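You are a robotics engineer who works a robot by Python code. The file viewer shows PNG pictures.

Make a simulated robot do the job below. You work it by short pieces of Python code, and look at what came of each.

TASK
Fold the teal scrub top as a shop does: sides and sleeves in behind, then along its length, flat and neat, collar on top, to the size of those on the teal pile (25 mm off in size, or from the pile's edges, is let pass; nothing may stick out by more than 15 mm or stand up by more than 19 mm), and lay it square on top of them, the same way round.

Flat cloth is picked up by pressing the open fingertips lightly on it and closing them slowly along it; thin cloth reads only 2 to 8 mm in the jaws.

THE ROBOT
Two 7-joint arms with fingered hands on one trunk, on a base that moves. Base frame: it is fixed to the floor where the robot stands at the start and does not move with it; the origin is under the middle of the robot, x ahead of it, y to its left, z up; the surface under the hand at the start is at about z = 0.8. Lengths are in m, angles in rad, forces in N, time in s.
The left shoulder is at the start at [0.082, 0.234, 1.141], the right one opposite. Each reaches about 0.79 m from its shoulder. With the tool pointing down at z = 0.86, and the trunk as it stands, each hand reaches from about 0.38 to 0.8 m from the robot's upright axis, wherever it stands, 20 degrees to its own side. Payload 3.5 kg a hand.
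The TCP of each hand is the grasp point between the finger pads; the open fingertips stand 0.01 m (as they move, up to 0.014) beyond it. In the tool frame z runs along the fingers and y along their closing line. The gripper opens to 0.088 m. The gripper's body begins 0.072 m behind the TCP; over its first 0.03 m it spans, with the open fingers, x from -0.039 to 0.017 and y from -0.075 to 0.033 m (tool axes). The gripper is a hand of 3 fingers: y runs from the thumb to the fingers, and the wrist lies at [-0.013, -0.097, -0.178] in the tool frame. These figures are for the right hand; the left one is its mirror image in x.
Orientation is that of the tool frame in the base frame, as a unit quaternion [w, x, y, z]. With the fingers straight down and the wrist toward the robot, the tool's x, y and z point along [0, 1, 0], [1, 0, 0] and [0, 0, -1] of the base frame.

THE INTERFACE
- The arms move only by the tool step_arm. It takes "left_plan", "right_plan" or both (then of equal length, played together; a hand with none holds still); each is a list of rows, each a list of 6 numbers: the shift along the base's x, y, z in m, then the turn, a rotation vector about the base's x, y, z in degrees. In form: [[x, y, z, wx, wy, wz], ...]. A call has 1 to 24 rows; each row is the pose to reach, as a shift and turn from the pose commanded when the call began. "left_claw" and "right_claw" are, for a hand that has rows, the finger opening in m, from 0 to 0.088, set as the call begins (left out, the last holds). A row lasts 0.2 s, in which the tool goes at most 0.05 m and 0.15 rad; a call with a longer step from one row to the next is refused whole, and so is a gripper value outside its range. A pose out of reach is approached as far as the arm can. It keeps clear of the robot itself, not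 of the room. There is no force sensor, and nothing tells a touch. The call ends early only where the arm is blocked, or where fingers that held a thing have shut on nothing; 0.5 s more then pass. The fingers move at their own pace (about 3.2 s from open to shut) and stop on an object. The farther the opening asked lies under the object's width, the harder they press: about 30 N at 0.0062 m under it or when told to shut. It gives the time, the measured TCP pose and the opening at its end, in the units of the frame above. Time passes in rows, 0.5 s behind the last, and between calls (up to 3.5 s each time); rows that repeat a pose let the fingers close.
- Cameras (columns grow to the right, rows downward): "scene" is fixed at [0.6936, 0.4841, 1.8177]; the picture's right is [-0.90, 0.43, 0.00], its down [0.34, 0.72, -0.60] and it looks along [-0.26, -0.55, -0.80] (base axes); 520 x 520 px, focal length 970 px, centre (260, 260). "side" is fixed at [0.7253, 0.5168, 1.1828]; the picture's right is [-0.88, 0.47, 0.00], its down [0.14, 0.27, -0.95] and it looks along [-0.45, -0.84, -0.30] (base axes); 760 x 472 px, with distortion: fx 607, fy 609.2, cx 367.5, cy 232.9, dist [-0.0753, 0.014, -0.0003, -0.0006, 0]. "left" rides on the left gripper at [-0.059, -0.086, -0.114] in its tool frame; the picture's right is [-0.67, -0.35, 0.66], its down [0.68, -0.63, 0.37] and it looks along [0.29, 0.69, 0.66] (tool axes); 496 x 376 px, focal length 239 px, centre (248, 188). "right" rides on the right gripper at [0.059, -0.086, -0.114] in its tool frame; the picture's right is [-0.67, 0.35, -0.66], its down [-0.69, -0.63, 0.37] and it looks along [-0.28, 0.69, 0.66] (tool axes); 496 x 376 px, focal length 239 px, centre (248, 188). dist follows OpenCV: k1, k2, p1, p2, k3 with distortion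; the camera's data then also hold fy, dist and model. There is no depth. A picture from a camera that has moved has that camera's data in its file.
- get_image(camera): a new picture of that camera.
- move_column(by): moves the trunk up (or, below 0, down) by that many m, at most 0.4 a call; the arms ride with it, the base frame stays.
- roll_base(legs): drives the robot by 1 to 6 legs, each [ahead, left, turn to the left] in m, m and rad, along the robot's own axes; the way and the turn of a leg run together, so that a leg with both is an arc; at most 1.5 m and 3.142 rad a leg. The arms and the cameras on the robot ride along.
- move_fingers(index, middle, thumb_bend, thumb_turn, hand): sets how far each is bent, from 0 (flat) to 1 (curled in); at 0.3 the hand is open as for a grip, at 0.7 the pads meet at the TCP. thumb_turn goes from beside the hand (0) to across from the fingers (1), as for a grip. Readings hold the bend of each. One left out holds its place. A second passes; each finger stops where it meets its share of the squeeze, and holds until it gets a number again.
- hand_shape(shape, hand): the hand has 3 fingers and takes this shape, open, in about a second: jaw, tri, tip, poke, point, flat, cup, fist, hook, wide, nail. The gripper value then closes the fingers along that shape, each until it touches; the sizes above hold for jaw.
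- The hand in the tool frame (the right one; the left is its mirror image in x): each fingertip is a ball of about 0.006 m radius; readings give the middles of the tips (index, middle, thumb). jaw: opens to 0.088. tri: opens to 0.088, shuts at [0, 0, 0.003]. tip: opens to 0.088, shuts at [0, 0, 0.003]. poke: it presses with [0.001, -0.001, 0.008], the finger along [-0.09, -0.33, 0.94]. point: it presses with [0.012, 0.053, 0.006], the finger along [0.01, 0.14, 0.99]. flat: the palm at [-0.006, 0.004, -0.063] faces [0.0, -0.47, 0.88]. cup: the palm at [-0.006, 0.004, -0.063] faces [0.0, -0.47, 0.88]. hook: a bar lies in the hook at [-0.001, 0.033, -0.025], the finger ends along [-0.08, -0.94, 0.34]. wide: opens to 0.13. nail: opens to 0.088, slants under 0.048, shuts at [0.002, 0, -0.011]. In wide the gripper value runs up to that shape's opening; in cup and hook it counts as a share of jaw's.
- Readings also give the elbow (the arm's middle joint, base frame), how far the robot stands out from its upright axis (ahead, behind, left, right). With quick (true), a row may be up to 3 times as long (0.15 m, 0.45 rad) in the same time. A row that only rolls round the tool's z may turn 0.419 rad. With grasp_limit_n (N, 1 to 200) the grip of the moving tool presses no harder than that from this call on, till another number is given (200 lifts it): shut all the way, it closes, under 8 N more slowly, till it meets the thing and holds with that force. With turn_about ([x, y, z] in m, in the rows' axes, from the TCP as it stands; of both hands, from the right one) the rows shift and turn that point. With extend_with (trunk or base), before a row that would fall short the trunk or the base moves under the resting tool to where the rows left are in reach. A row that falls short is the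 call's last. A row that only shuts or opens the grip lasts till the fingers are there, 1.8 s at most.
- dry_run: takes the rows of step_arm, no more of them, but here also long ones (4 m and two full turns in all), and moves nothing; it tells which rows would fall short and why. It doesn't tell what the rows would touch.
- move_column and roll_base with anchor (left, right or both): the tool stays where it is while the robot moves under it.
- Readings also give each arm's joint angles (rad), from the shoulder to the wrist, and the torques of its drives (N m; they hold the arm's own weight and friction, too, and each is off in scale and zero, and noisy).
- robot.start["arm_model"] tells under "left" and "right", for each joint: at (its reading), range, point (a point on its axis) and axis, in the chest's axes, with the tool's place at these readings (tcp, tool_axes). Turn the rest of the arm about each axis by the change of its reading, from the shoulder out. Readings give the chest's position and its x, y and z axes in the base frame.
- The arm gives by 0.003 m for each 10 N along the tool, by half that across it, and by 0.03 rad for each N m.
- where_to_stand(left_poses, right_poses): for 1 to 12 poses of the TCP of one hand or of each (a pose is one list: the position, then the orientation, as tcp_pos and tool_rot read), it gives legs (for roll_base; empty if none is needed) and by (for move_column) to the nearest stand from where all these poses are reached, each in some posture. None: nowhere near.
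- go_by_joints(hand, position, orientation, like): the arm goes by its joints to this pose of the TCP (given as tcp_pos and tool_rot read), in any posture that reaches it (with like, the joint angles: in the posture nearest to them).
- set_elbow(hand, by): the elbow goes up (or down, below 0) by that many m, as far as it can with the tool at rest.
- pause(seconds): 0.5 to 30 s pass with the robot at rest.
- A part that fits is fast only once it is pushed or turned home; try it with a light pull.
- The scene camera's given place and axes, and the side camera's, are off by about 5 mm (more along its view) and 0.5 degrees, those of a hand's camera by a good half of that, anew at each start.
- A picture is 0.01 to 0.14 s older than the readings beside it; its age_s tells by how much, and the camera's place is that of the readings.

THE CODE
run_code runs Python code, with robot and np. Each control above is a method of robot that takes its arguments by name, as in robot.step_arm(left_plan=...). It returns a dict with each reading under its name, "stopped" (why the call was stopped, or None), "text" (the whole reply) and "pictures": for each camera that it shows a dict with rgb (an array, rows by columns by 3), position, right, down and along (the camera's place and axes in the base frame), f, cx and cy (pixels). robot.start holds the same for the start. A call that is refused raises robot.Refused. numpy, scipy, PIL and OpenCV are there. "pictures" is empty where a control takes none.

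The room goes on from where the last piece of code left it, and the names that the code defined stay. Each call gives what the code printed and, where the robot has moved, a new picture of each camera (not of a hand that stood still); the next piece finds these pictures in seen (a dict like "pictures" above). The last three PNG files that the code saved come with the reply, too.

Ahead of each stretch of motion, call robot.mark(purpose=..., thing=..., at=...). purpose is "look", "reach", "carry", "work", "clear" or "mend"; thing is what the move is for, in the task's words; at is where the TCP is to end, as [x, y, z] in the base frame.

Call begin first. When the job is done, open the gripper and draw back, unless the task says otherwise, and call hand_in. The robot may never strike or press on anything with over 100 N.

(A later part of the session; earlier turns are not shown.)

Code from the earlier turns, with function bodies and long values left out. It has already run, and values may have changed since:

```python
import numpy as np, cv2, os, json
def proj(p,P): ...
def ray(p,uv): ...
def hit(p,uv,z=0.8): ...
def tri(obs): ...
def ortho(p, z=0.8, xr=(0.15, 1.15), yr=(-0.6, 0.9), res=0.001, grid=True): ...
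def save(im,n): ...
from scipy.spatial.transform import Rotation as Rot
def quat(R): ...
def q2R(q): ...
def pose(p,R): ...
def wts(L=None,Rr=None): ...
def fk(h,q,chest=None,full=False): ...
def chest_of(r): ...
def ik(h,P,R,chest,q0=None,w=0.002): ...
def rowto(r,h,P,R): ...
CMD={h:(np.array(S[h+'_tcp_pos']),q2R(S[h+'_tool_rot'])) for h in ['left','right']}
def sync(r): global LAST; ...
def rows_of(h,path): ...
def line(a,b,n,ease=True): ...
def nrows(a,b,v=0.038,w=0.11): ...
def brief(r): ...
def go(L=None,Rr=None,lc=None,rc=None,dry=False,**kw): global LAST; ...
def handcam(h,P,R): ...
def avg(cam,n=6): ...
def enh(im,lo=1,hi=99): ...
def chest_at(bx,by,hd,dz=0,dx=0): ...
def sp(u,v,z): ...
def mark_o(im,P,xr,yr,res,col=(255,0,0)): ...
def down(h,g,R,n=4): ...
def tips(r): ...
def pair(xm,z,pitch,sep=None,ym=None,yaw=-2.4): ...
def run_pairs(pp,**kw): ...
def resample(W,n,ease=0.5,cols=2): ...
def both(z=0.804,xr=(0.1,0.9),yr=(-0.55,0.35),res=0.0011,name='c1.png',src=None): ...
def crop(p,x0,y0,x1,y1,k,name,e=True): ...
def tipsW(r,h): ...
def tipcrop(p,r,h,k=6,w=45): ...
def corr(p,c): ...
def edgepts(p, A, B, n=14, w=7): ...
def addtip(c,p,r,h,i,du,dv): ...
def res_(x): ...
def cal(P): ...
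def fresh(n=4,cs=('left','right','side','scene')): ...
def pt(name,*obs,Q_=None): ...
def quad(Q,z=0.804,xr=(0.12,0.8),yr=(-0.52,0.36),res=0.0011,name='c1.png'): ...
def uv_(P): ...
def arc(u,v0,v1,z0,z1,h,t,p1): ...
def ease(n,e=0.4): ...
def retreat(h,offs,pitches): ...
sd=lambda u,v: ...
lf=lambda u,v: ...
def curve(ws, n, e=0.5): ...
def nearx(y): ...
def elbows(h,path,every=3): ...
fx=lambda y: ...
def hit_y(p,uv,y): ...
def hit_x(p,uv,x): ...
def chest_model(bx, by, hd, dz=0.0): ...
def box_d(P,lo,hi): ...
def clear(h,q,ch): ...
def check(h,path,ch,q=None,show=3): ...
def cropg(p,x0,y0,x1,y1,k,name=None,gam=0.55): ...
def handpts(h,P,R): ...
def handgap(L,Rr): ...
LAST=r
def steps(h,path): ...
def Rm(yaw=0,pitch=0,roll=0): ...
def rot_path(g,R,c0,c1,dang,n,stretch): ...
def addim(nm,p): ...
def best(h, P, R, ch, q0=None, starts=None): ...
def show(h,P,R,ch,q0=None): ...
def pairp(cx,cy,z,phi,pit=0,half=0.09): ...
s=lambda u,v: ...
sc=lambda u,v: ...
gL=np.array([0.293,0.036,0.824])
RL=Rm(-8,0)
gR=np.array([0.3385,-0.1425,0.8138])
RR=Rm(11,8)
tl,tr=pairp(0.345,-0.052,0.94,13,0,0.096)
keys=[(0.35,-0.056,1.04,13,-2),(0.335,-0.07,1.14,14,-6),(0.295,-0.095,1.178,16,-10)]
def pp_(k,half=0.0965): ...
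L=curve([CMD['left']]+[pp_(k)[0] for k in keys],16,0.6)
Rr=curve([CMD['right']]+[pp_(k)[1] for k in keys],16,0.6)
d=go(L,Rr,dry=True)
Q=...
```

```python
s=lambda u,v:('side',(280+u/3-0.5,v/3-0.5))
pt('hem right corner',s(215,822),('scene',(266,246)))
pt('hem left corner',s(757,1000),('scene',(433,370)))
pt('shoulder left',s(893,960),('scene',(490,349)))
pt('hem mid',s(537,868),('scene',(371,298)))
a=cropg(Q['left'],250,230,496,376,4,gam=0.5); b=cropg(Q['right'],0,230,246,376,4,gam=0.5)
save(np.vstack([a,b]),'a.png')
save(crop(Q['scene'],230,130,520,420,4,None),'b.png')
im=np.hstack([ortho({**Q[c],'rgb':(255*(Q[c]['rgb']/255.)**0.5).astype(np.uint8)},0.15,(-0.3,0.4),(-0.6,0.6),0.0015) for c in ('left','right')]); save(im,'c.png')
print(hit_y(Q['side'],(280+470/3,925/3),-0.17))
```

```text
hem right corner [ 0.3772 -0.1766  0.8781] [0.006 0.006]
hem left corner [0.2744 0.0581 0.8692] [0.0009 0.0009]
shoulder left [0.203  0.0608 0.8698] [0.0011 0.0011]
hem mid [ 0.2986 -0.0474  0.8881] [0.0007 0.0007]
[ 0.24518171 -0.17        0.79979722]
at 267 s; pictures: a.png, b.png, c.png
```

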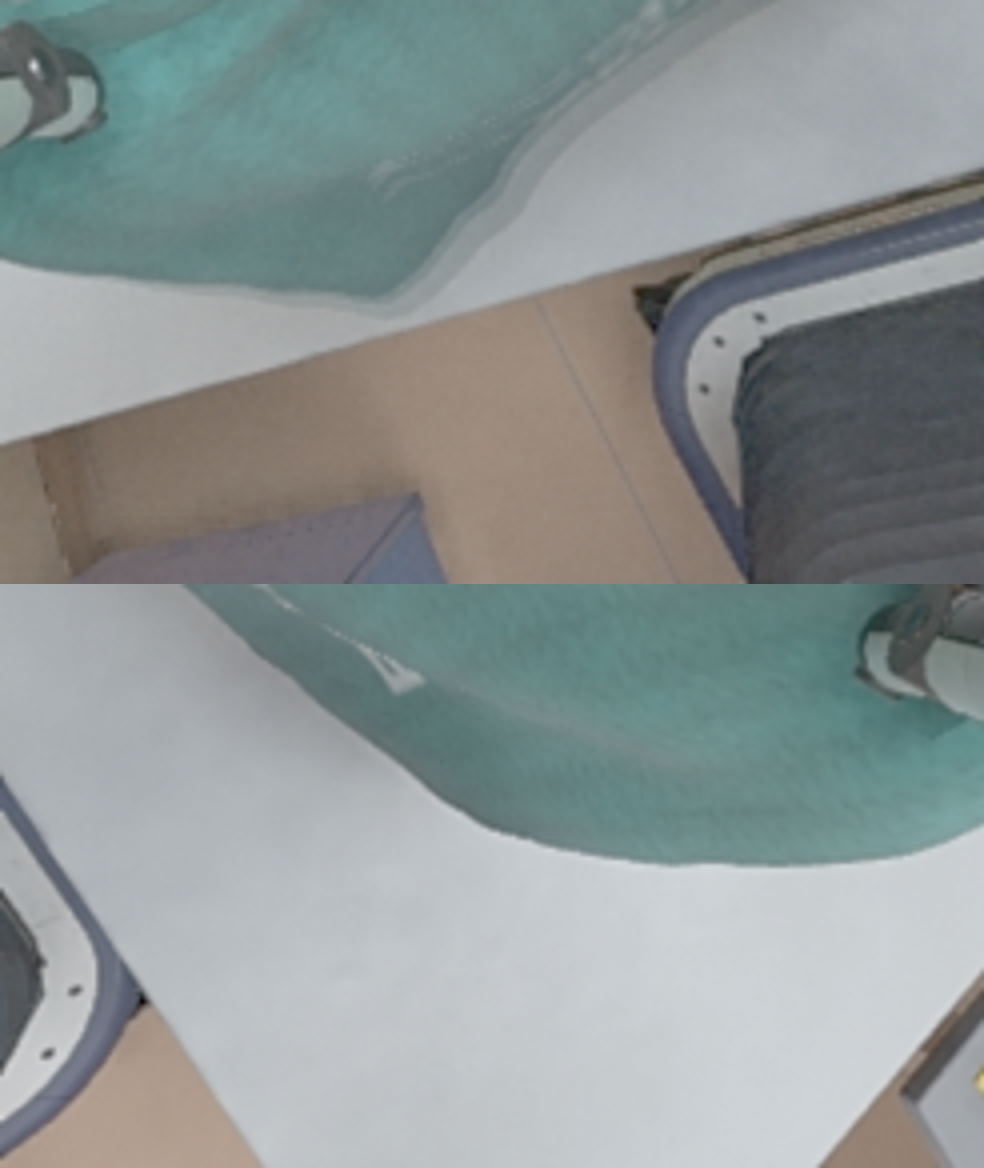

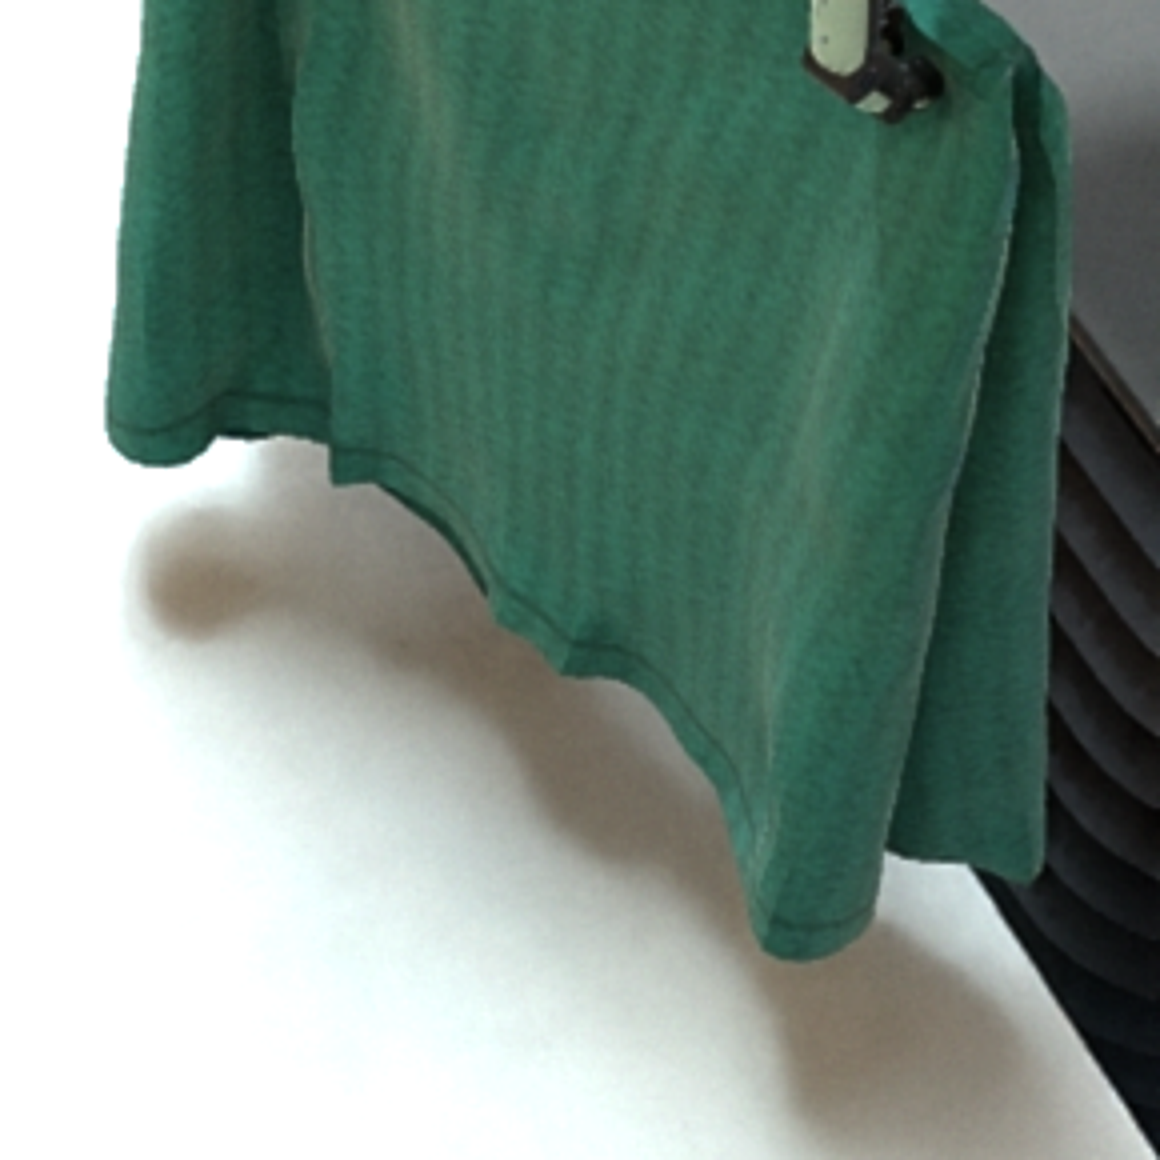

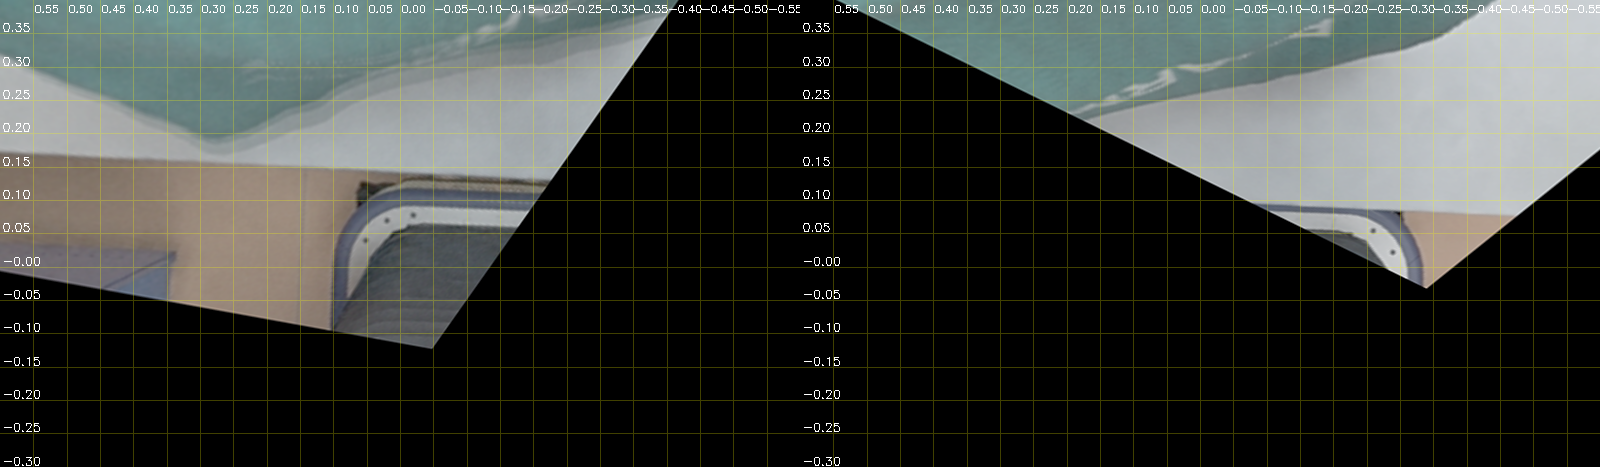

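```python
keys=[(0.278,-0.101,1.158,12,-11),(0.279,-0.102,1.135,10,-12),(0.297,-0.099,1.100,10,-14)]
L=curve([CMD['left']]+[pp_(k)[0] for k in keys],10,0.7); Rr=curve([CMD['right']]+[pp_(k)[1] for k in keys],10,0.7)
check('left',L,chest_of(LAST),show=0); check('right',Rr,chest_of(LAST),show=0)
d=go(L,Rr,dry=True)
if steps('left',L)&steps('right',Rr) and 'every row' in d['text']:
    robot.mark(purpose='work',thing='teal scrub top: lay it down front up, collar toward me',at=[0.655,0.04,0.825])
    go(L,Rr)
    r=robot.roll_base(legs=[[0.086,0.012,0.0]]); sync(r); brief(r)
    Q=fresh(2)
    save(crop(Q['side'],200,60,580,460,3,None),'a.png')
    save(crop(Q['scene'],150,130,500,480,3,None),'b.png')
    tips(LAST)
```

```text
left worst clear (cab,tab,wall,body) [0.21 0.32 0.44 0.12] maxerr 0.0
right worst clear (cab,tab,wall,body) [0.61 0.33 0.93 0.1 ] maxerr 0.0
every row is in reach
left fingertips at the last pose, as now bent (base frame): [[0.281, -0.009, 1.096], [0.282, 0.005, 1.095], [0.266, -0.005, 1.1]]
right fingertips at the last pose, as now bent (base frame): [[0.314, -0.189, 1.096], [0.318, -0.199, 1.097], [0.304, -0.195, 1.1]]
left 10 max step 0.012 0.029
right 10 max step 0.013 0.025
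stopped: None t 269.4
  left [ 0.2801 -0.0039  1.1001] w 0.0 q [ 2.28  1.25 -1.54  2.26  2.3  -1.73  2.13] elb [0.164, 0.283, 1.32] tq [8.37, 0.71, 4.4, -3.11, -0.04, -0.11, 0.02]
  right [ 0.3135 -0.194   1.0998] w 0.0 q [ 2.1   1.03 -1.37  2.03  2.2  -1.68  1.76] elb [0.189, -0.495, 1.292] tq [10.34, 3.52, 6.22, -2.55, -0.28, -0.15, -0.12]
  base [-0.1067, -0.1157, -0.04] chest [-0.0862, -0.1172, 1.1316] [0.9861, -0.0372, -0.1622] [-0.21, 0.244] [0.48, 0.25, 0.48, 0.43]
stopped: None t 271.4
  left [0.3677 0.0049 1.0995] w 0.0 q [ 2.28  1.25 -1.54  2.26  2.3  -1.73  2.14] elb [0.251, 0.292, 1.321] tq [8.71, 1.25, 4.54, -3.14, 0.0, -0.16, 0.01]
  right [ 0.4022 -0.1853  1.0996] w 0.0 q [ 2.1   1.03 -1.37  2.03  2.21 -1.69  1.76] elb [0.276, -0.486, 1.292] tq [10.72, 3.53, 6.25, -2.34, -0.22, -0.12, -0.04]
  base [-0.0148, -0.1092, -0.037] chest [0.0032, -0.108, 1.1315] [0.9858, -0.0373, -0.1634] [-0.209, 0.245] [0.48, 0.26, 0.48, 0.43]
left [[-0.0046, 0.001, 0.0039], [0.0089, 0.0044, 0.0046], [0.0001, -0.0128, 0.0032]] [0.71, 0.7, 0.66, 1.0] [0. 0. 0.] [0. 0. 0.]
right [[0.0048, 0.0025, 0.0027], [-0.0062, 0.0048, 0.002], [-0.0001, -0.0086, 0.0019]] [0.7, 0.71, 0.68, 1.0] [0. 0. 0.] [0. 0. 0.]
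at 274 s; pictures: scene, right, left, side, a.png, b.png
```

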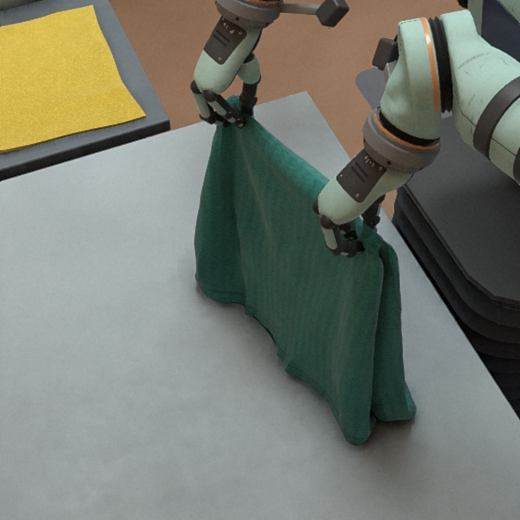

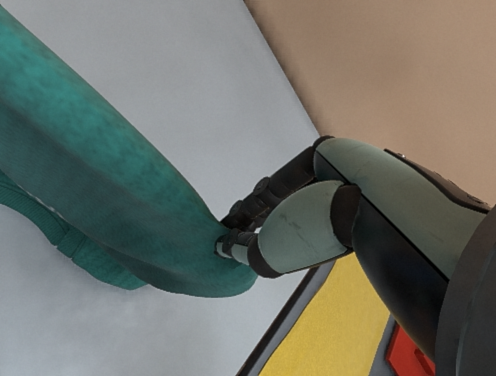

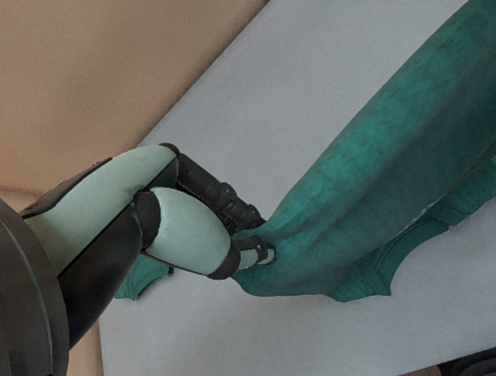

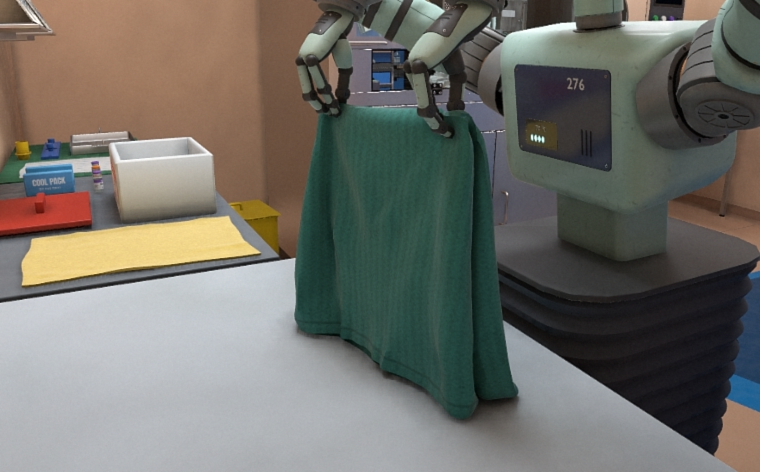

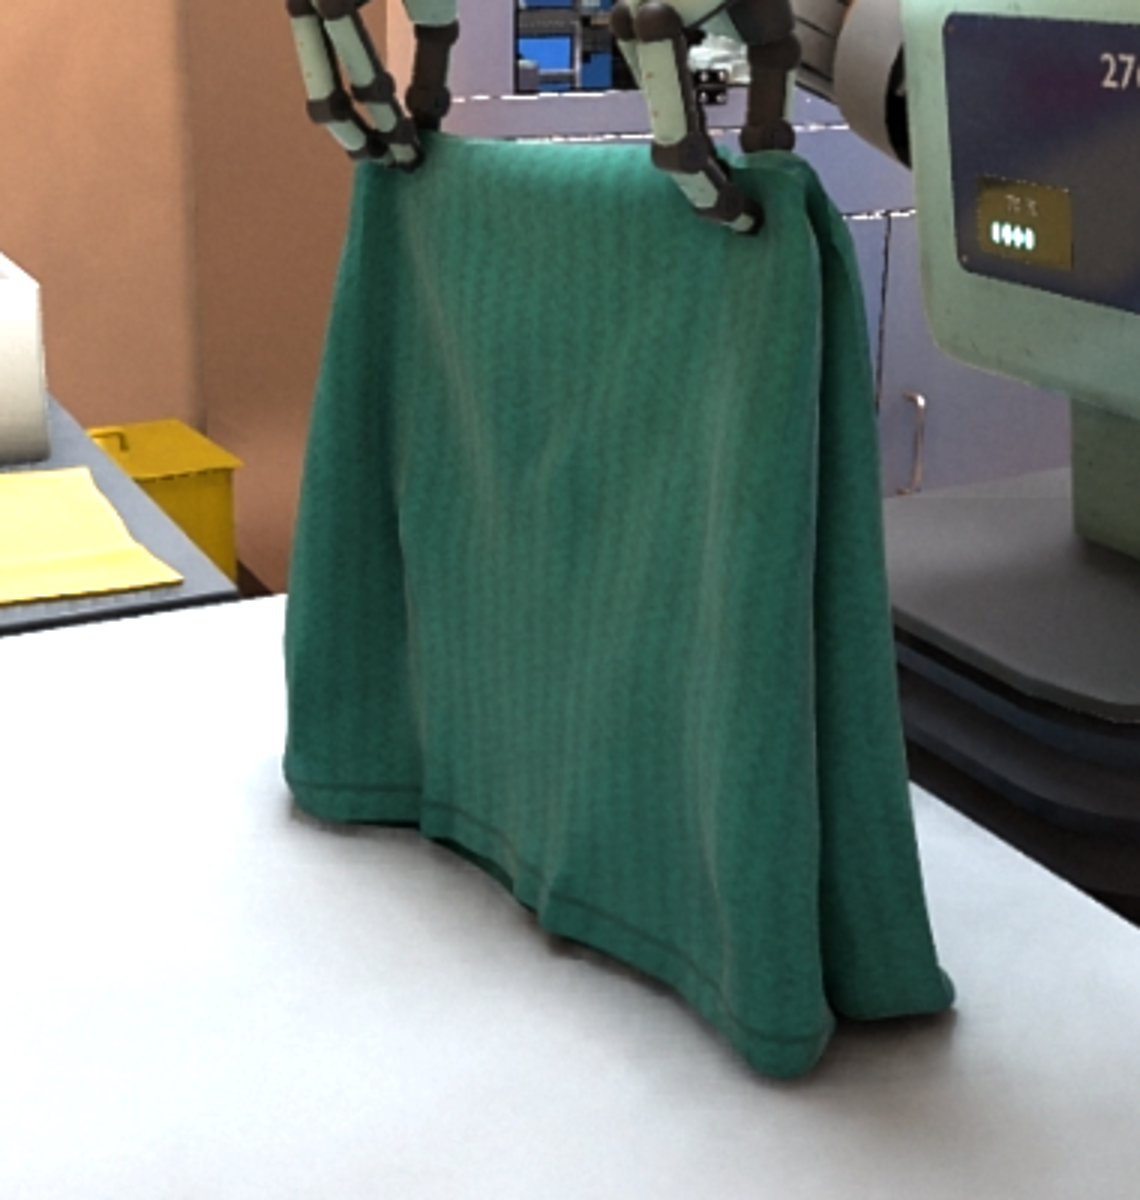

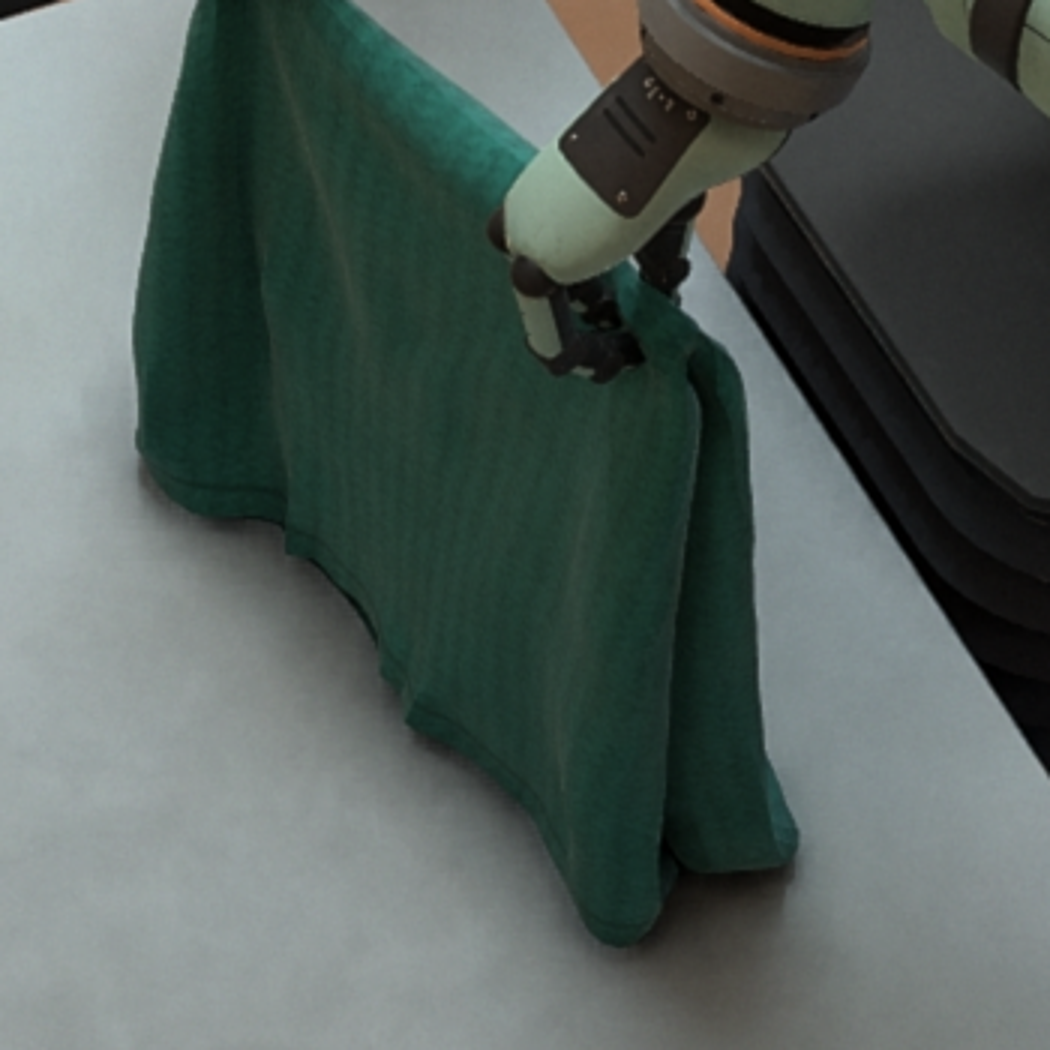

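```python
def hemrep(obs):
    a,b=CMD['left'][0],CMD['right'][0]; t=(a-b)/np.linalg.norm(a-b); n=np.array([t[1],-t[0],0]); c=(a+b)/2
    for nm,o in obs:
        X,e=tri([(Q[cn],uv) for cn,uv in o]); print(nm,np.round(X,3),'ahead',round((X-c)@n,3),'left',round((X-c)@t,3),np.round(e,3))
s=lambda u,v:('side',(200+u/3-0.5,60+v/3-0.5)); sc=lambda u,v:('scene',(150+u/3-0.5,130+v/3-0.5))
hemrep([('hemL',[s(785,1078),sc(622,946)]),('hemR',[s(305,815),sc(185,510)]),('mid',[s(545,930),sc(410,722)]),('shL',[s(950,1000),sc(795,850)])])
print(CMD['left'][0],CMD['right'][0])
```

```text
hemL [0.375 0.073 0.798] ahead 0.02 left 0.162 [0.002 0.002]
hemR [ 0.453 -0.177  0.809] ahead 0.051 left -0.097 [0.006 0.006]
mid [ 0.408 -0.046  0.806] ahead 0.03 left 0.04 [0.002 0.002]
shL [0.296 0.068 0.803] ahead -0.059 left 0.171 [0.001 0.001]
[0.3677 0.0049 1.0995] [ 0.4022 -0.1853  1.0996]
at 274 s; pictures: none, as the robot has not moved
```

```python
keys=[(0.425,-0.088,1.078,10,-13),(0.485,-0.082,1.052,10,-10)]
L=curve([CMD['left']]+[pp_(k)[0] for k in keys],7,0.5); Rr=curve([CMD['right']]+[pp_(k)[1] for k in keys],7,0.5)
d=go(L,Rr,dry=True)
if steps('left',L)&steps('right',Rr) and 'every row' in d['text']:
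    go(L,Rr)
    Q=fresh(2)
    save(crop(Q['side'],160,90,540,472,3,None),'a.png')
    save(crop(Q['scene'],100,150,450,500,3,None),'b.png')
```

```text
every row is in reach
left fingertips at the last pose, as now bent (base frame): [[0.469, 0.008, 1.049], [0.47, 0.022, 1.047], [0.455, 0.011, 1.051]]
right fingertips at the last pose, as now bent (base frame): [[0.502, -0.172, 1.049], [0.506, -0.182, 1.049], [0.492, -0.179, 1.052]]
left 7 max step 0.02 0.016
right 7 max step 0.02 0.016
stopped: None t 276.2
  left [0.4677 0.0134 1.0516] w 0.0 q [ 2.05  1.17 -1.56  2.04  1.98 -1.62  1.95] elb [0.29, 0.284, 1.276] tq [10.6, 2.25, 5.36, -2.09, -0.13, -0.07, 0.02]
  right [ 0.5015 -0.1771  1.0515] w 0.0 q [ 1.92  0.89 -1.38  1.75  1.93 -1.58  1.55] elb [0.313, -0.462, 1.242] tq [12.46, 4.77, 6.89, -1.33, -0.33, -0.02, -0.02]
  base [-0.0151, -0.1092, -0.037] chest [0.0025, -0.1078, 1.1315] [0.9859, -0.0374, -0.1631] [-0.209, 0.245] [0.58, 0.26, 0.47, 0.4]
at 277 s; pictures: scene, right, left, side, a.png, b.png
```

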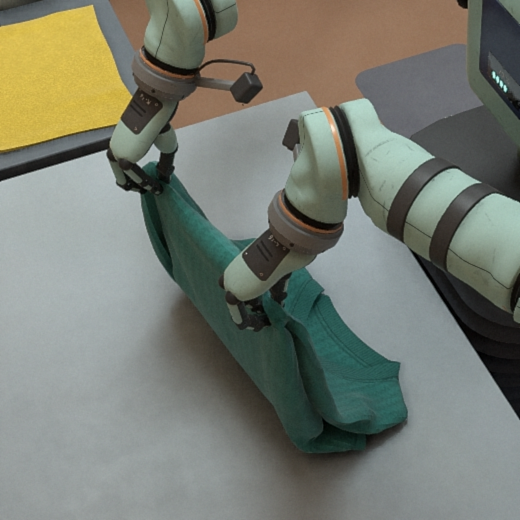

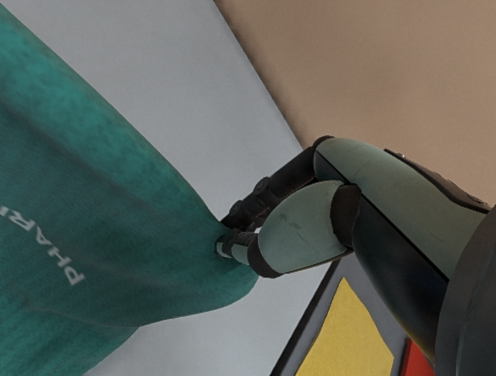

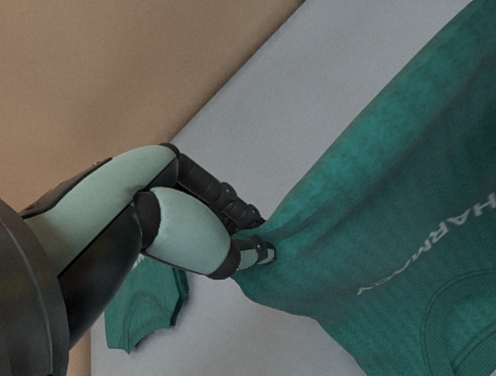

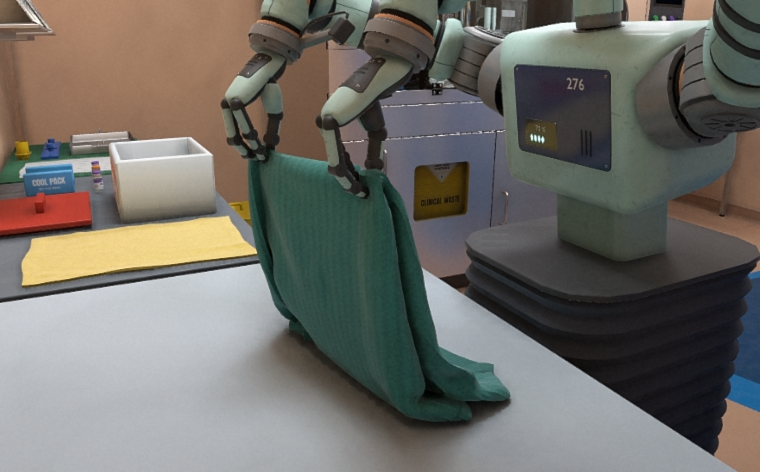

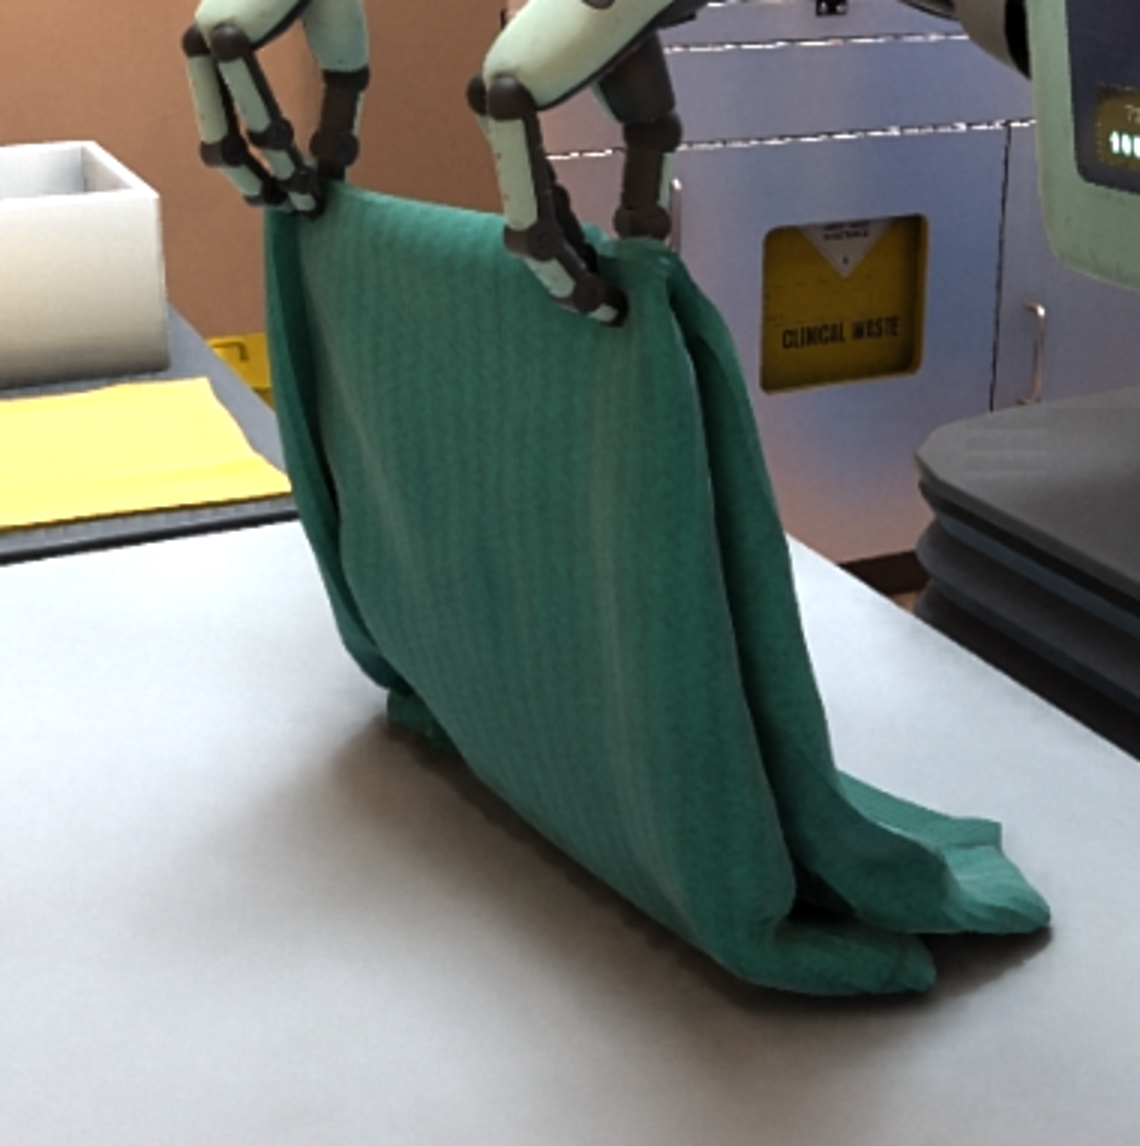

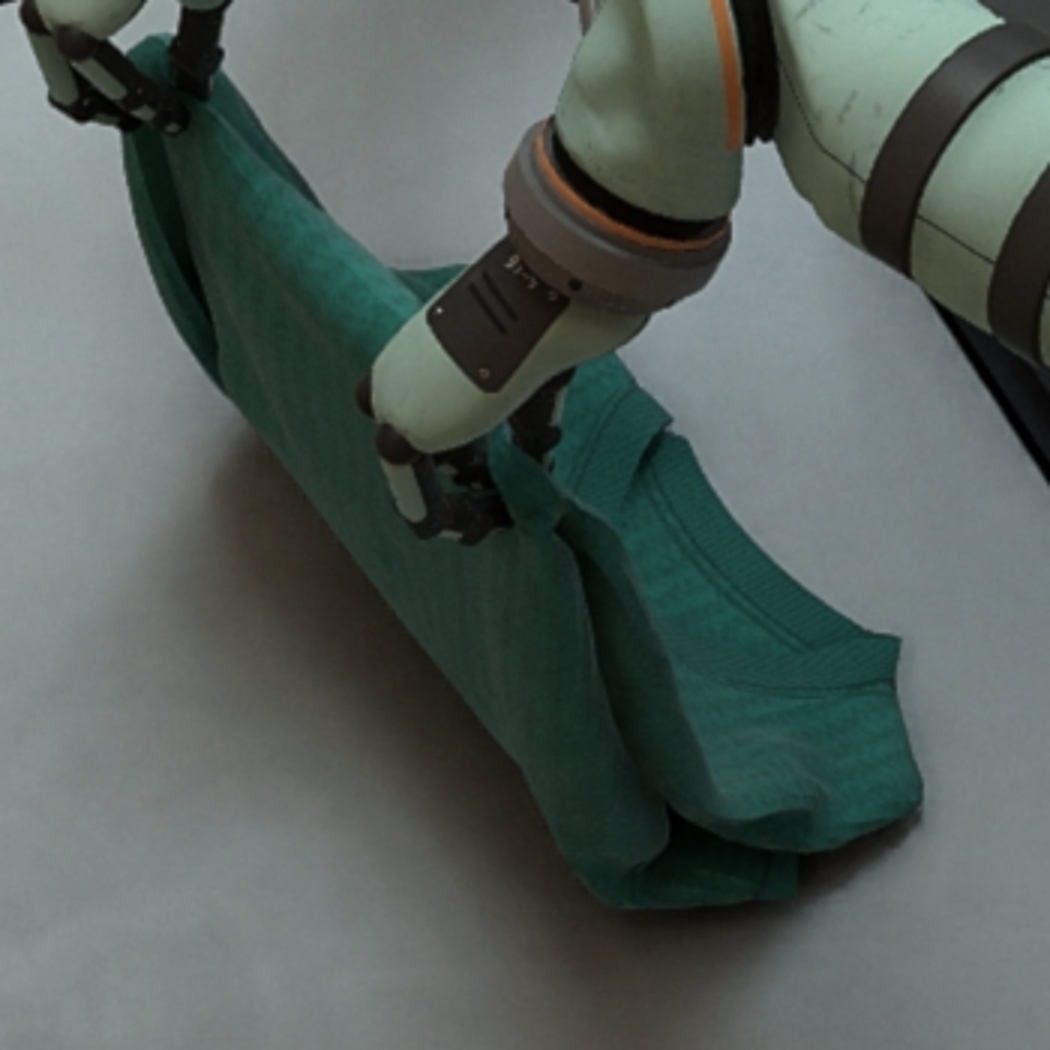

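```python
s=lambda u,v:('side',(160+u/3-0.5,90+v/3-0.5)); sc=lambda u,v:('scene',(100+u/3-0.5,150+v/3-0.5))
hemrep([('hemL',[s(930,985),sc(797,895)]),('shL',[s(1048,920),sc(920,800)]),('tipL',[s(1000,823),sc(900,638)])])
print('hemR',hit(Q['side'],s(390,720)[1],0.803))
def to_now(P,R,b):
    # a pose planned for base b=(x,y,deg) as the same arm pose with the base where it is now
    x,y,h=LAST['robot x, y, heading'] if 'robot x, y, heading' in LAST else (-0.015,-0.109,-0.037)
    Z=Rot.from_euler('z',h-np.radians(b[2])).as_matrix()
    return Z@(np.array(P)-[b[0],b[1],0])+[x,y,0],Z@R
import io,contextlib
def dq(L,Rr):
    with contextlib.redirect_stdout(io.StringIO()): d=go(L,Rr,dry=True)
    return d['text'].split('\n')[0][:170]
for b in [(-0.015,0.075,-2),(-0.03,0.06,12)]:
  for yaw in (45,80):
    for tx,ty in [(0.36,0.40),(0.42,0.40),(0.42,0.47)]:
        Rr=[to_now(P,R,b) for P,R in [((0.45,0.0,0.85),Rm(45)),((0.36,0.17,0.82),Rm(yaw))]+line(((0.36,0.17,0.82),Rm(yaw)),((tx,ty,0.815),Rm(yaw)),8,False)]
        L=[to_now(P,R,b) for P,R in [((0.55,0.3,0.9),Rm(20)),((0.6,0.47,0.9),Rm(10))]+[((0.62,0.47,0.9),Rm(10))]*8]
        print(b,yaw,tx,ty,dq(L,Rr))
```

```text
hemL [0.371 0.081 0.803] ahead -0.084 left 0.181 [0.002 0.002]
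shL [0.306 0.067 0.801] ahead -0.15 left 0.178 [0.001 0.001]
tipL [0.276 0.    0.801] ahead -0.191 left 0.117 [0. 0.]
hemR [ 0.46666074 -0.20238808  0.803     ]
(-0.015, 0.075, -2) 45 0.36 0.4 right hand would fall short: row 9, 10 (row 9: the arm would meet the robot's body; short by 0.019 m and 0.0 rad; no clear posture reaches the last pose from here; it doe
(-0.015, 0.075, -2) 45 0.42 0.4 right hand would fall short: row 9, 10 (row 9: the arm would meet the robot's body; short by 0.02 m and 0.0 rad; no clear posture reaches the last pose from here; it does
(-0.015, 0.075, -2) 45 0.42 0.47 right hand would fall short: row 7, 8, 9, 10 (row 7: the arm would meet the robot's body; short by 0.006 m and 0.0 rad; no clear posture reaches the last pose from here; 
(-0.015, 0.075, -2) 80 0.36 0.4 right hand would fall short: row 10 (row 10: the arm would meet the robot's body; short by 0.029 m and 0.0 rad; no clear posture reaches the last pose from here; it does 
(-0.015, 0.075, -2) 80 0.42 0.4 right hand would fall short: row 9, 10 (row 9: the arm would meet the robot's body; short by 0.017 m and 0.0 rad; no clear posture reaches the last pose from here; it doe
(-0.015, 0.075, -2) 80 0.42 0.47 right hand would fall short: row 8, 9, 10 (row 8: the arm would meet the robot's body; short by 0.037 m and 0.0 rad; no clear posture reaches the last pose from here; it 
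(-0.03, 0.06, 12) 45 0.36 0.4 every row is in reach
(-0.03, 0.06, 12) 45 0.42 0.4 every row is in reach
(-0.03, 0.06, 12) 45 0.42 0.47 right hand would fall short: row 9, 10 (row 9: the arm would meet the robot's body; short by 0.019 m and 0.0 rad; no clear posture reaches the last pose from here; it doe
(-0.03, 0.06, 12) 80 0.36 0.4 every row is in reach
(-0.03, 0.06, 12) 80 0.42 0.4 every row is in reach
(-0.03, 0.06, 12) 80 0.42 0.47 right hand would fall short: row 9, 10 (row 9: the arm would meet the robot's body; short by 0.018 m and 0.0 rad; no clear posture reaches the last pose from here; it doe
at 277 s; pictures: scene, side
```

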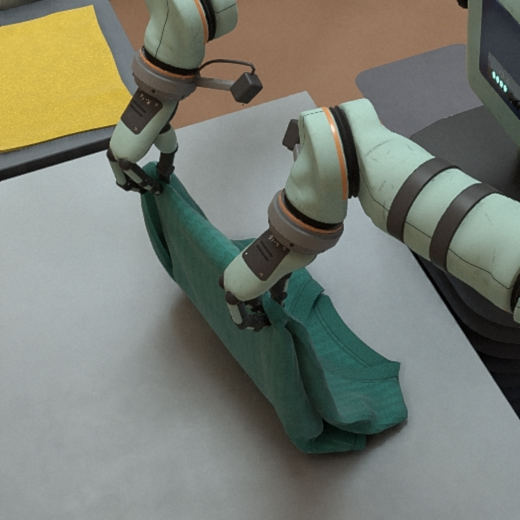

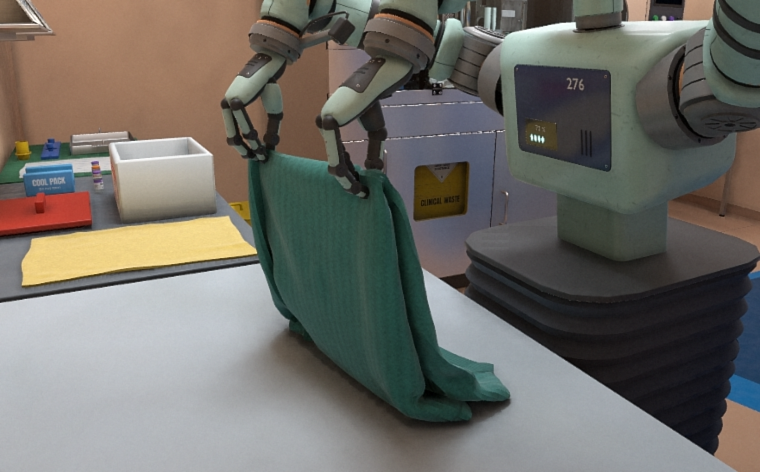

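```python
Q=fresh(8,('side','scene','right'))
cropg(Q['side'],255,280,345,360,12,'a.png',gam=0.6)
cropg(Q['scene'],130,190,270,340,7,'b.png',gam=0.6)
```

```text
at 277 s; pictures: a.png, b.png
```

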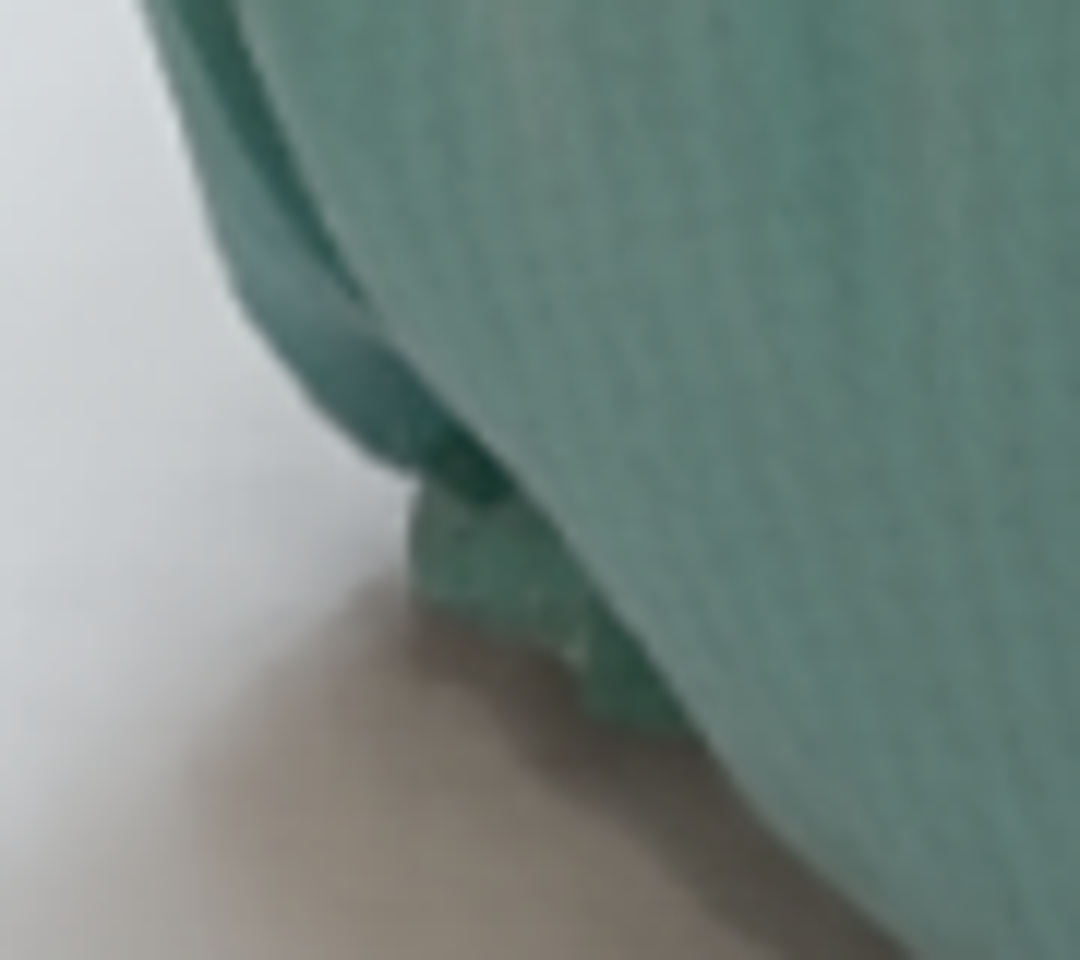

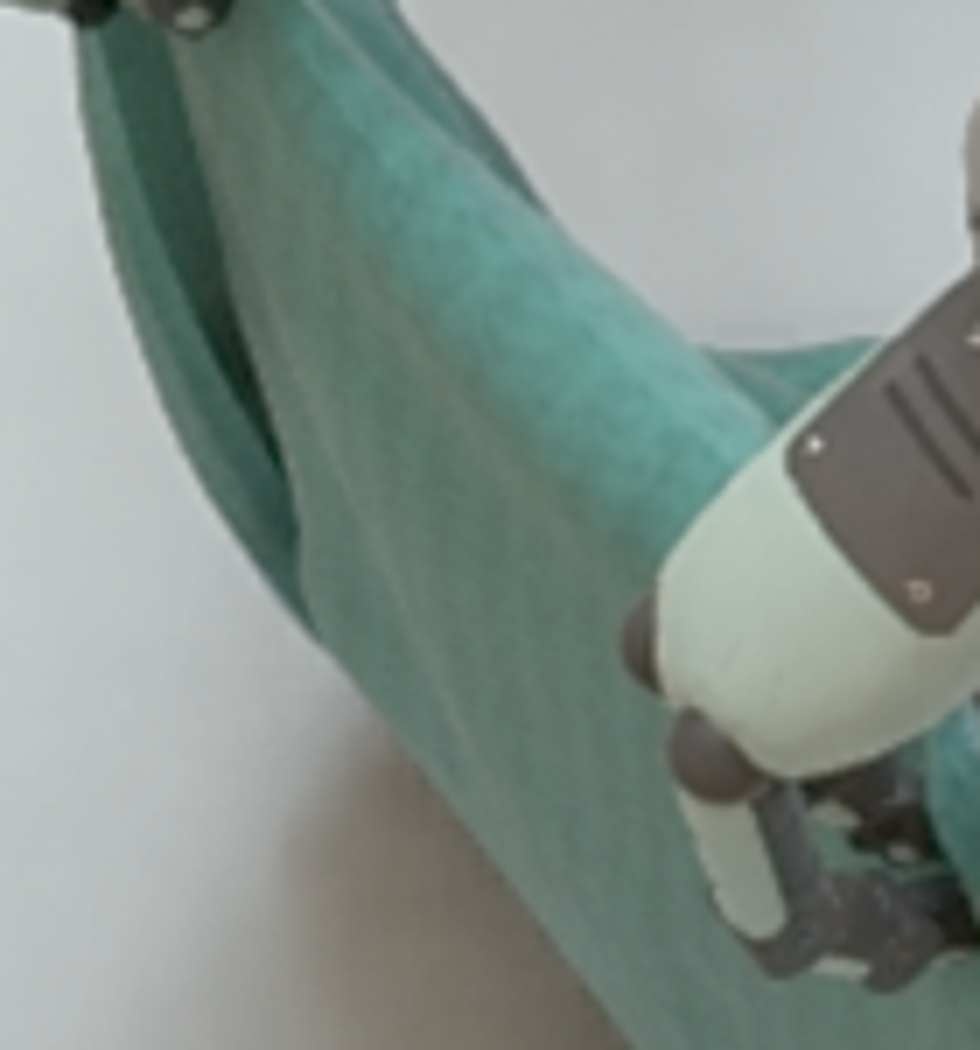

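```python
keys=[(0.535,-0.080,1.046,12.5,-6)]
L=curve([CMD['left']]+[pp_(k)[0] for k in keys],5,0.5); Rr=curve([CMD['right']]+[pp_(k)[1] for k in keys],5,0.5)
if steps('left',L)&steps('right',Rr):
    go(L,Rr)
    Q=fresh(6)
    save(crop(Q['side'],160,90,540,472,3,None),'a.png')
    cropg(Q['side'],225,280,345,380,9,'b.png',gam=0.6)
```

```text
left 5 max step 0.011 0.02
right 5 max step 0.014 0.02
stopped: None t 278.7
  left [0.513  0.0138 1.0462] w 0.0 q [ 2.01  1.1  -1.57  1.92  1.86 -1.59  1.94] elb [0.303, 0.272, 1.266] tq [11.01, 2.05, 5.54, -2.66, -0.19, -0.06, -0.03]
  right [ 0.5549 -0.1747  1.046 ] w 0.0 q [ 1.85  0.82 -1.34  1.57  1.82 -1.49  1.37] elb [0.325, -0.449, 1.221] tq [13.3, 4.29, 6.74, -1.62, -0.32, 0.04, -0.08]
  base [-0.0151, -0.1092, -0.037] chest [0.0021, -0.1082, 1.1316] [0.986, -0.0373, -0.1626] [-0.209, 0.245] [0.62, 0.26, 0.46, 0.39]
at 280 s; pictures: scene, right, left, side, a.png, b.png
```

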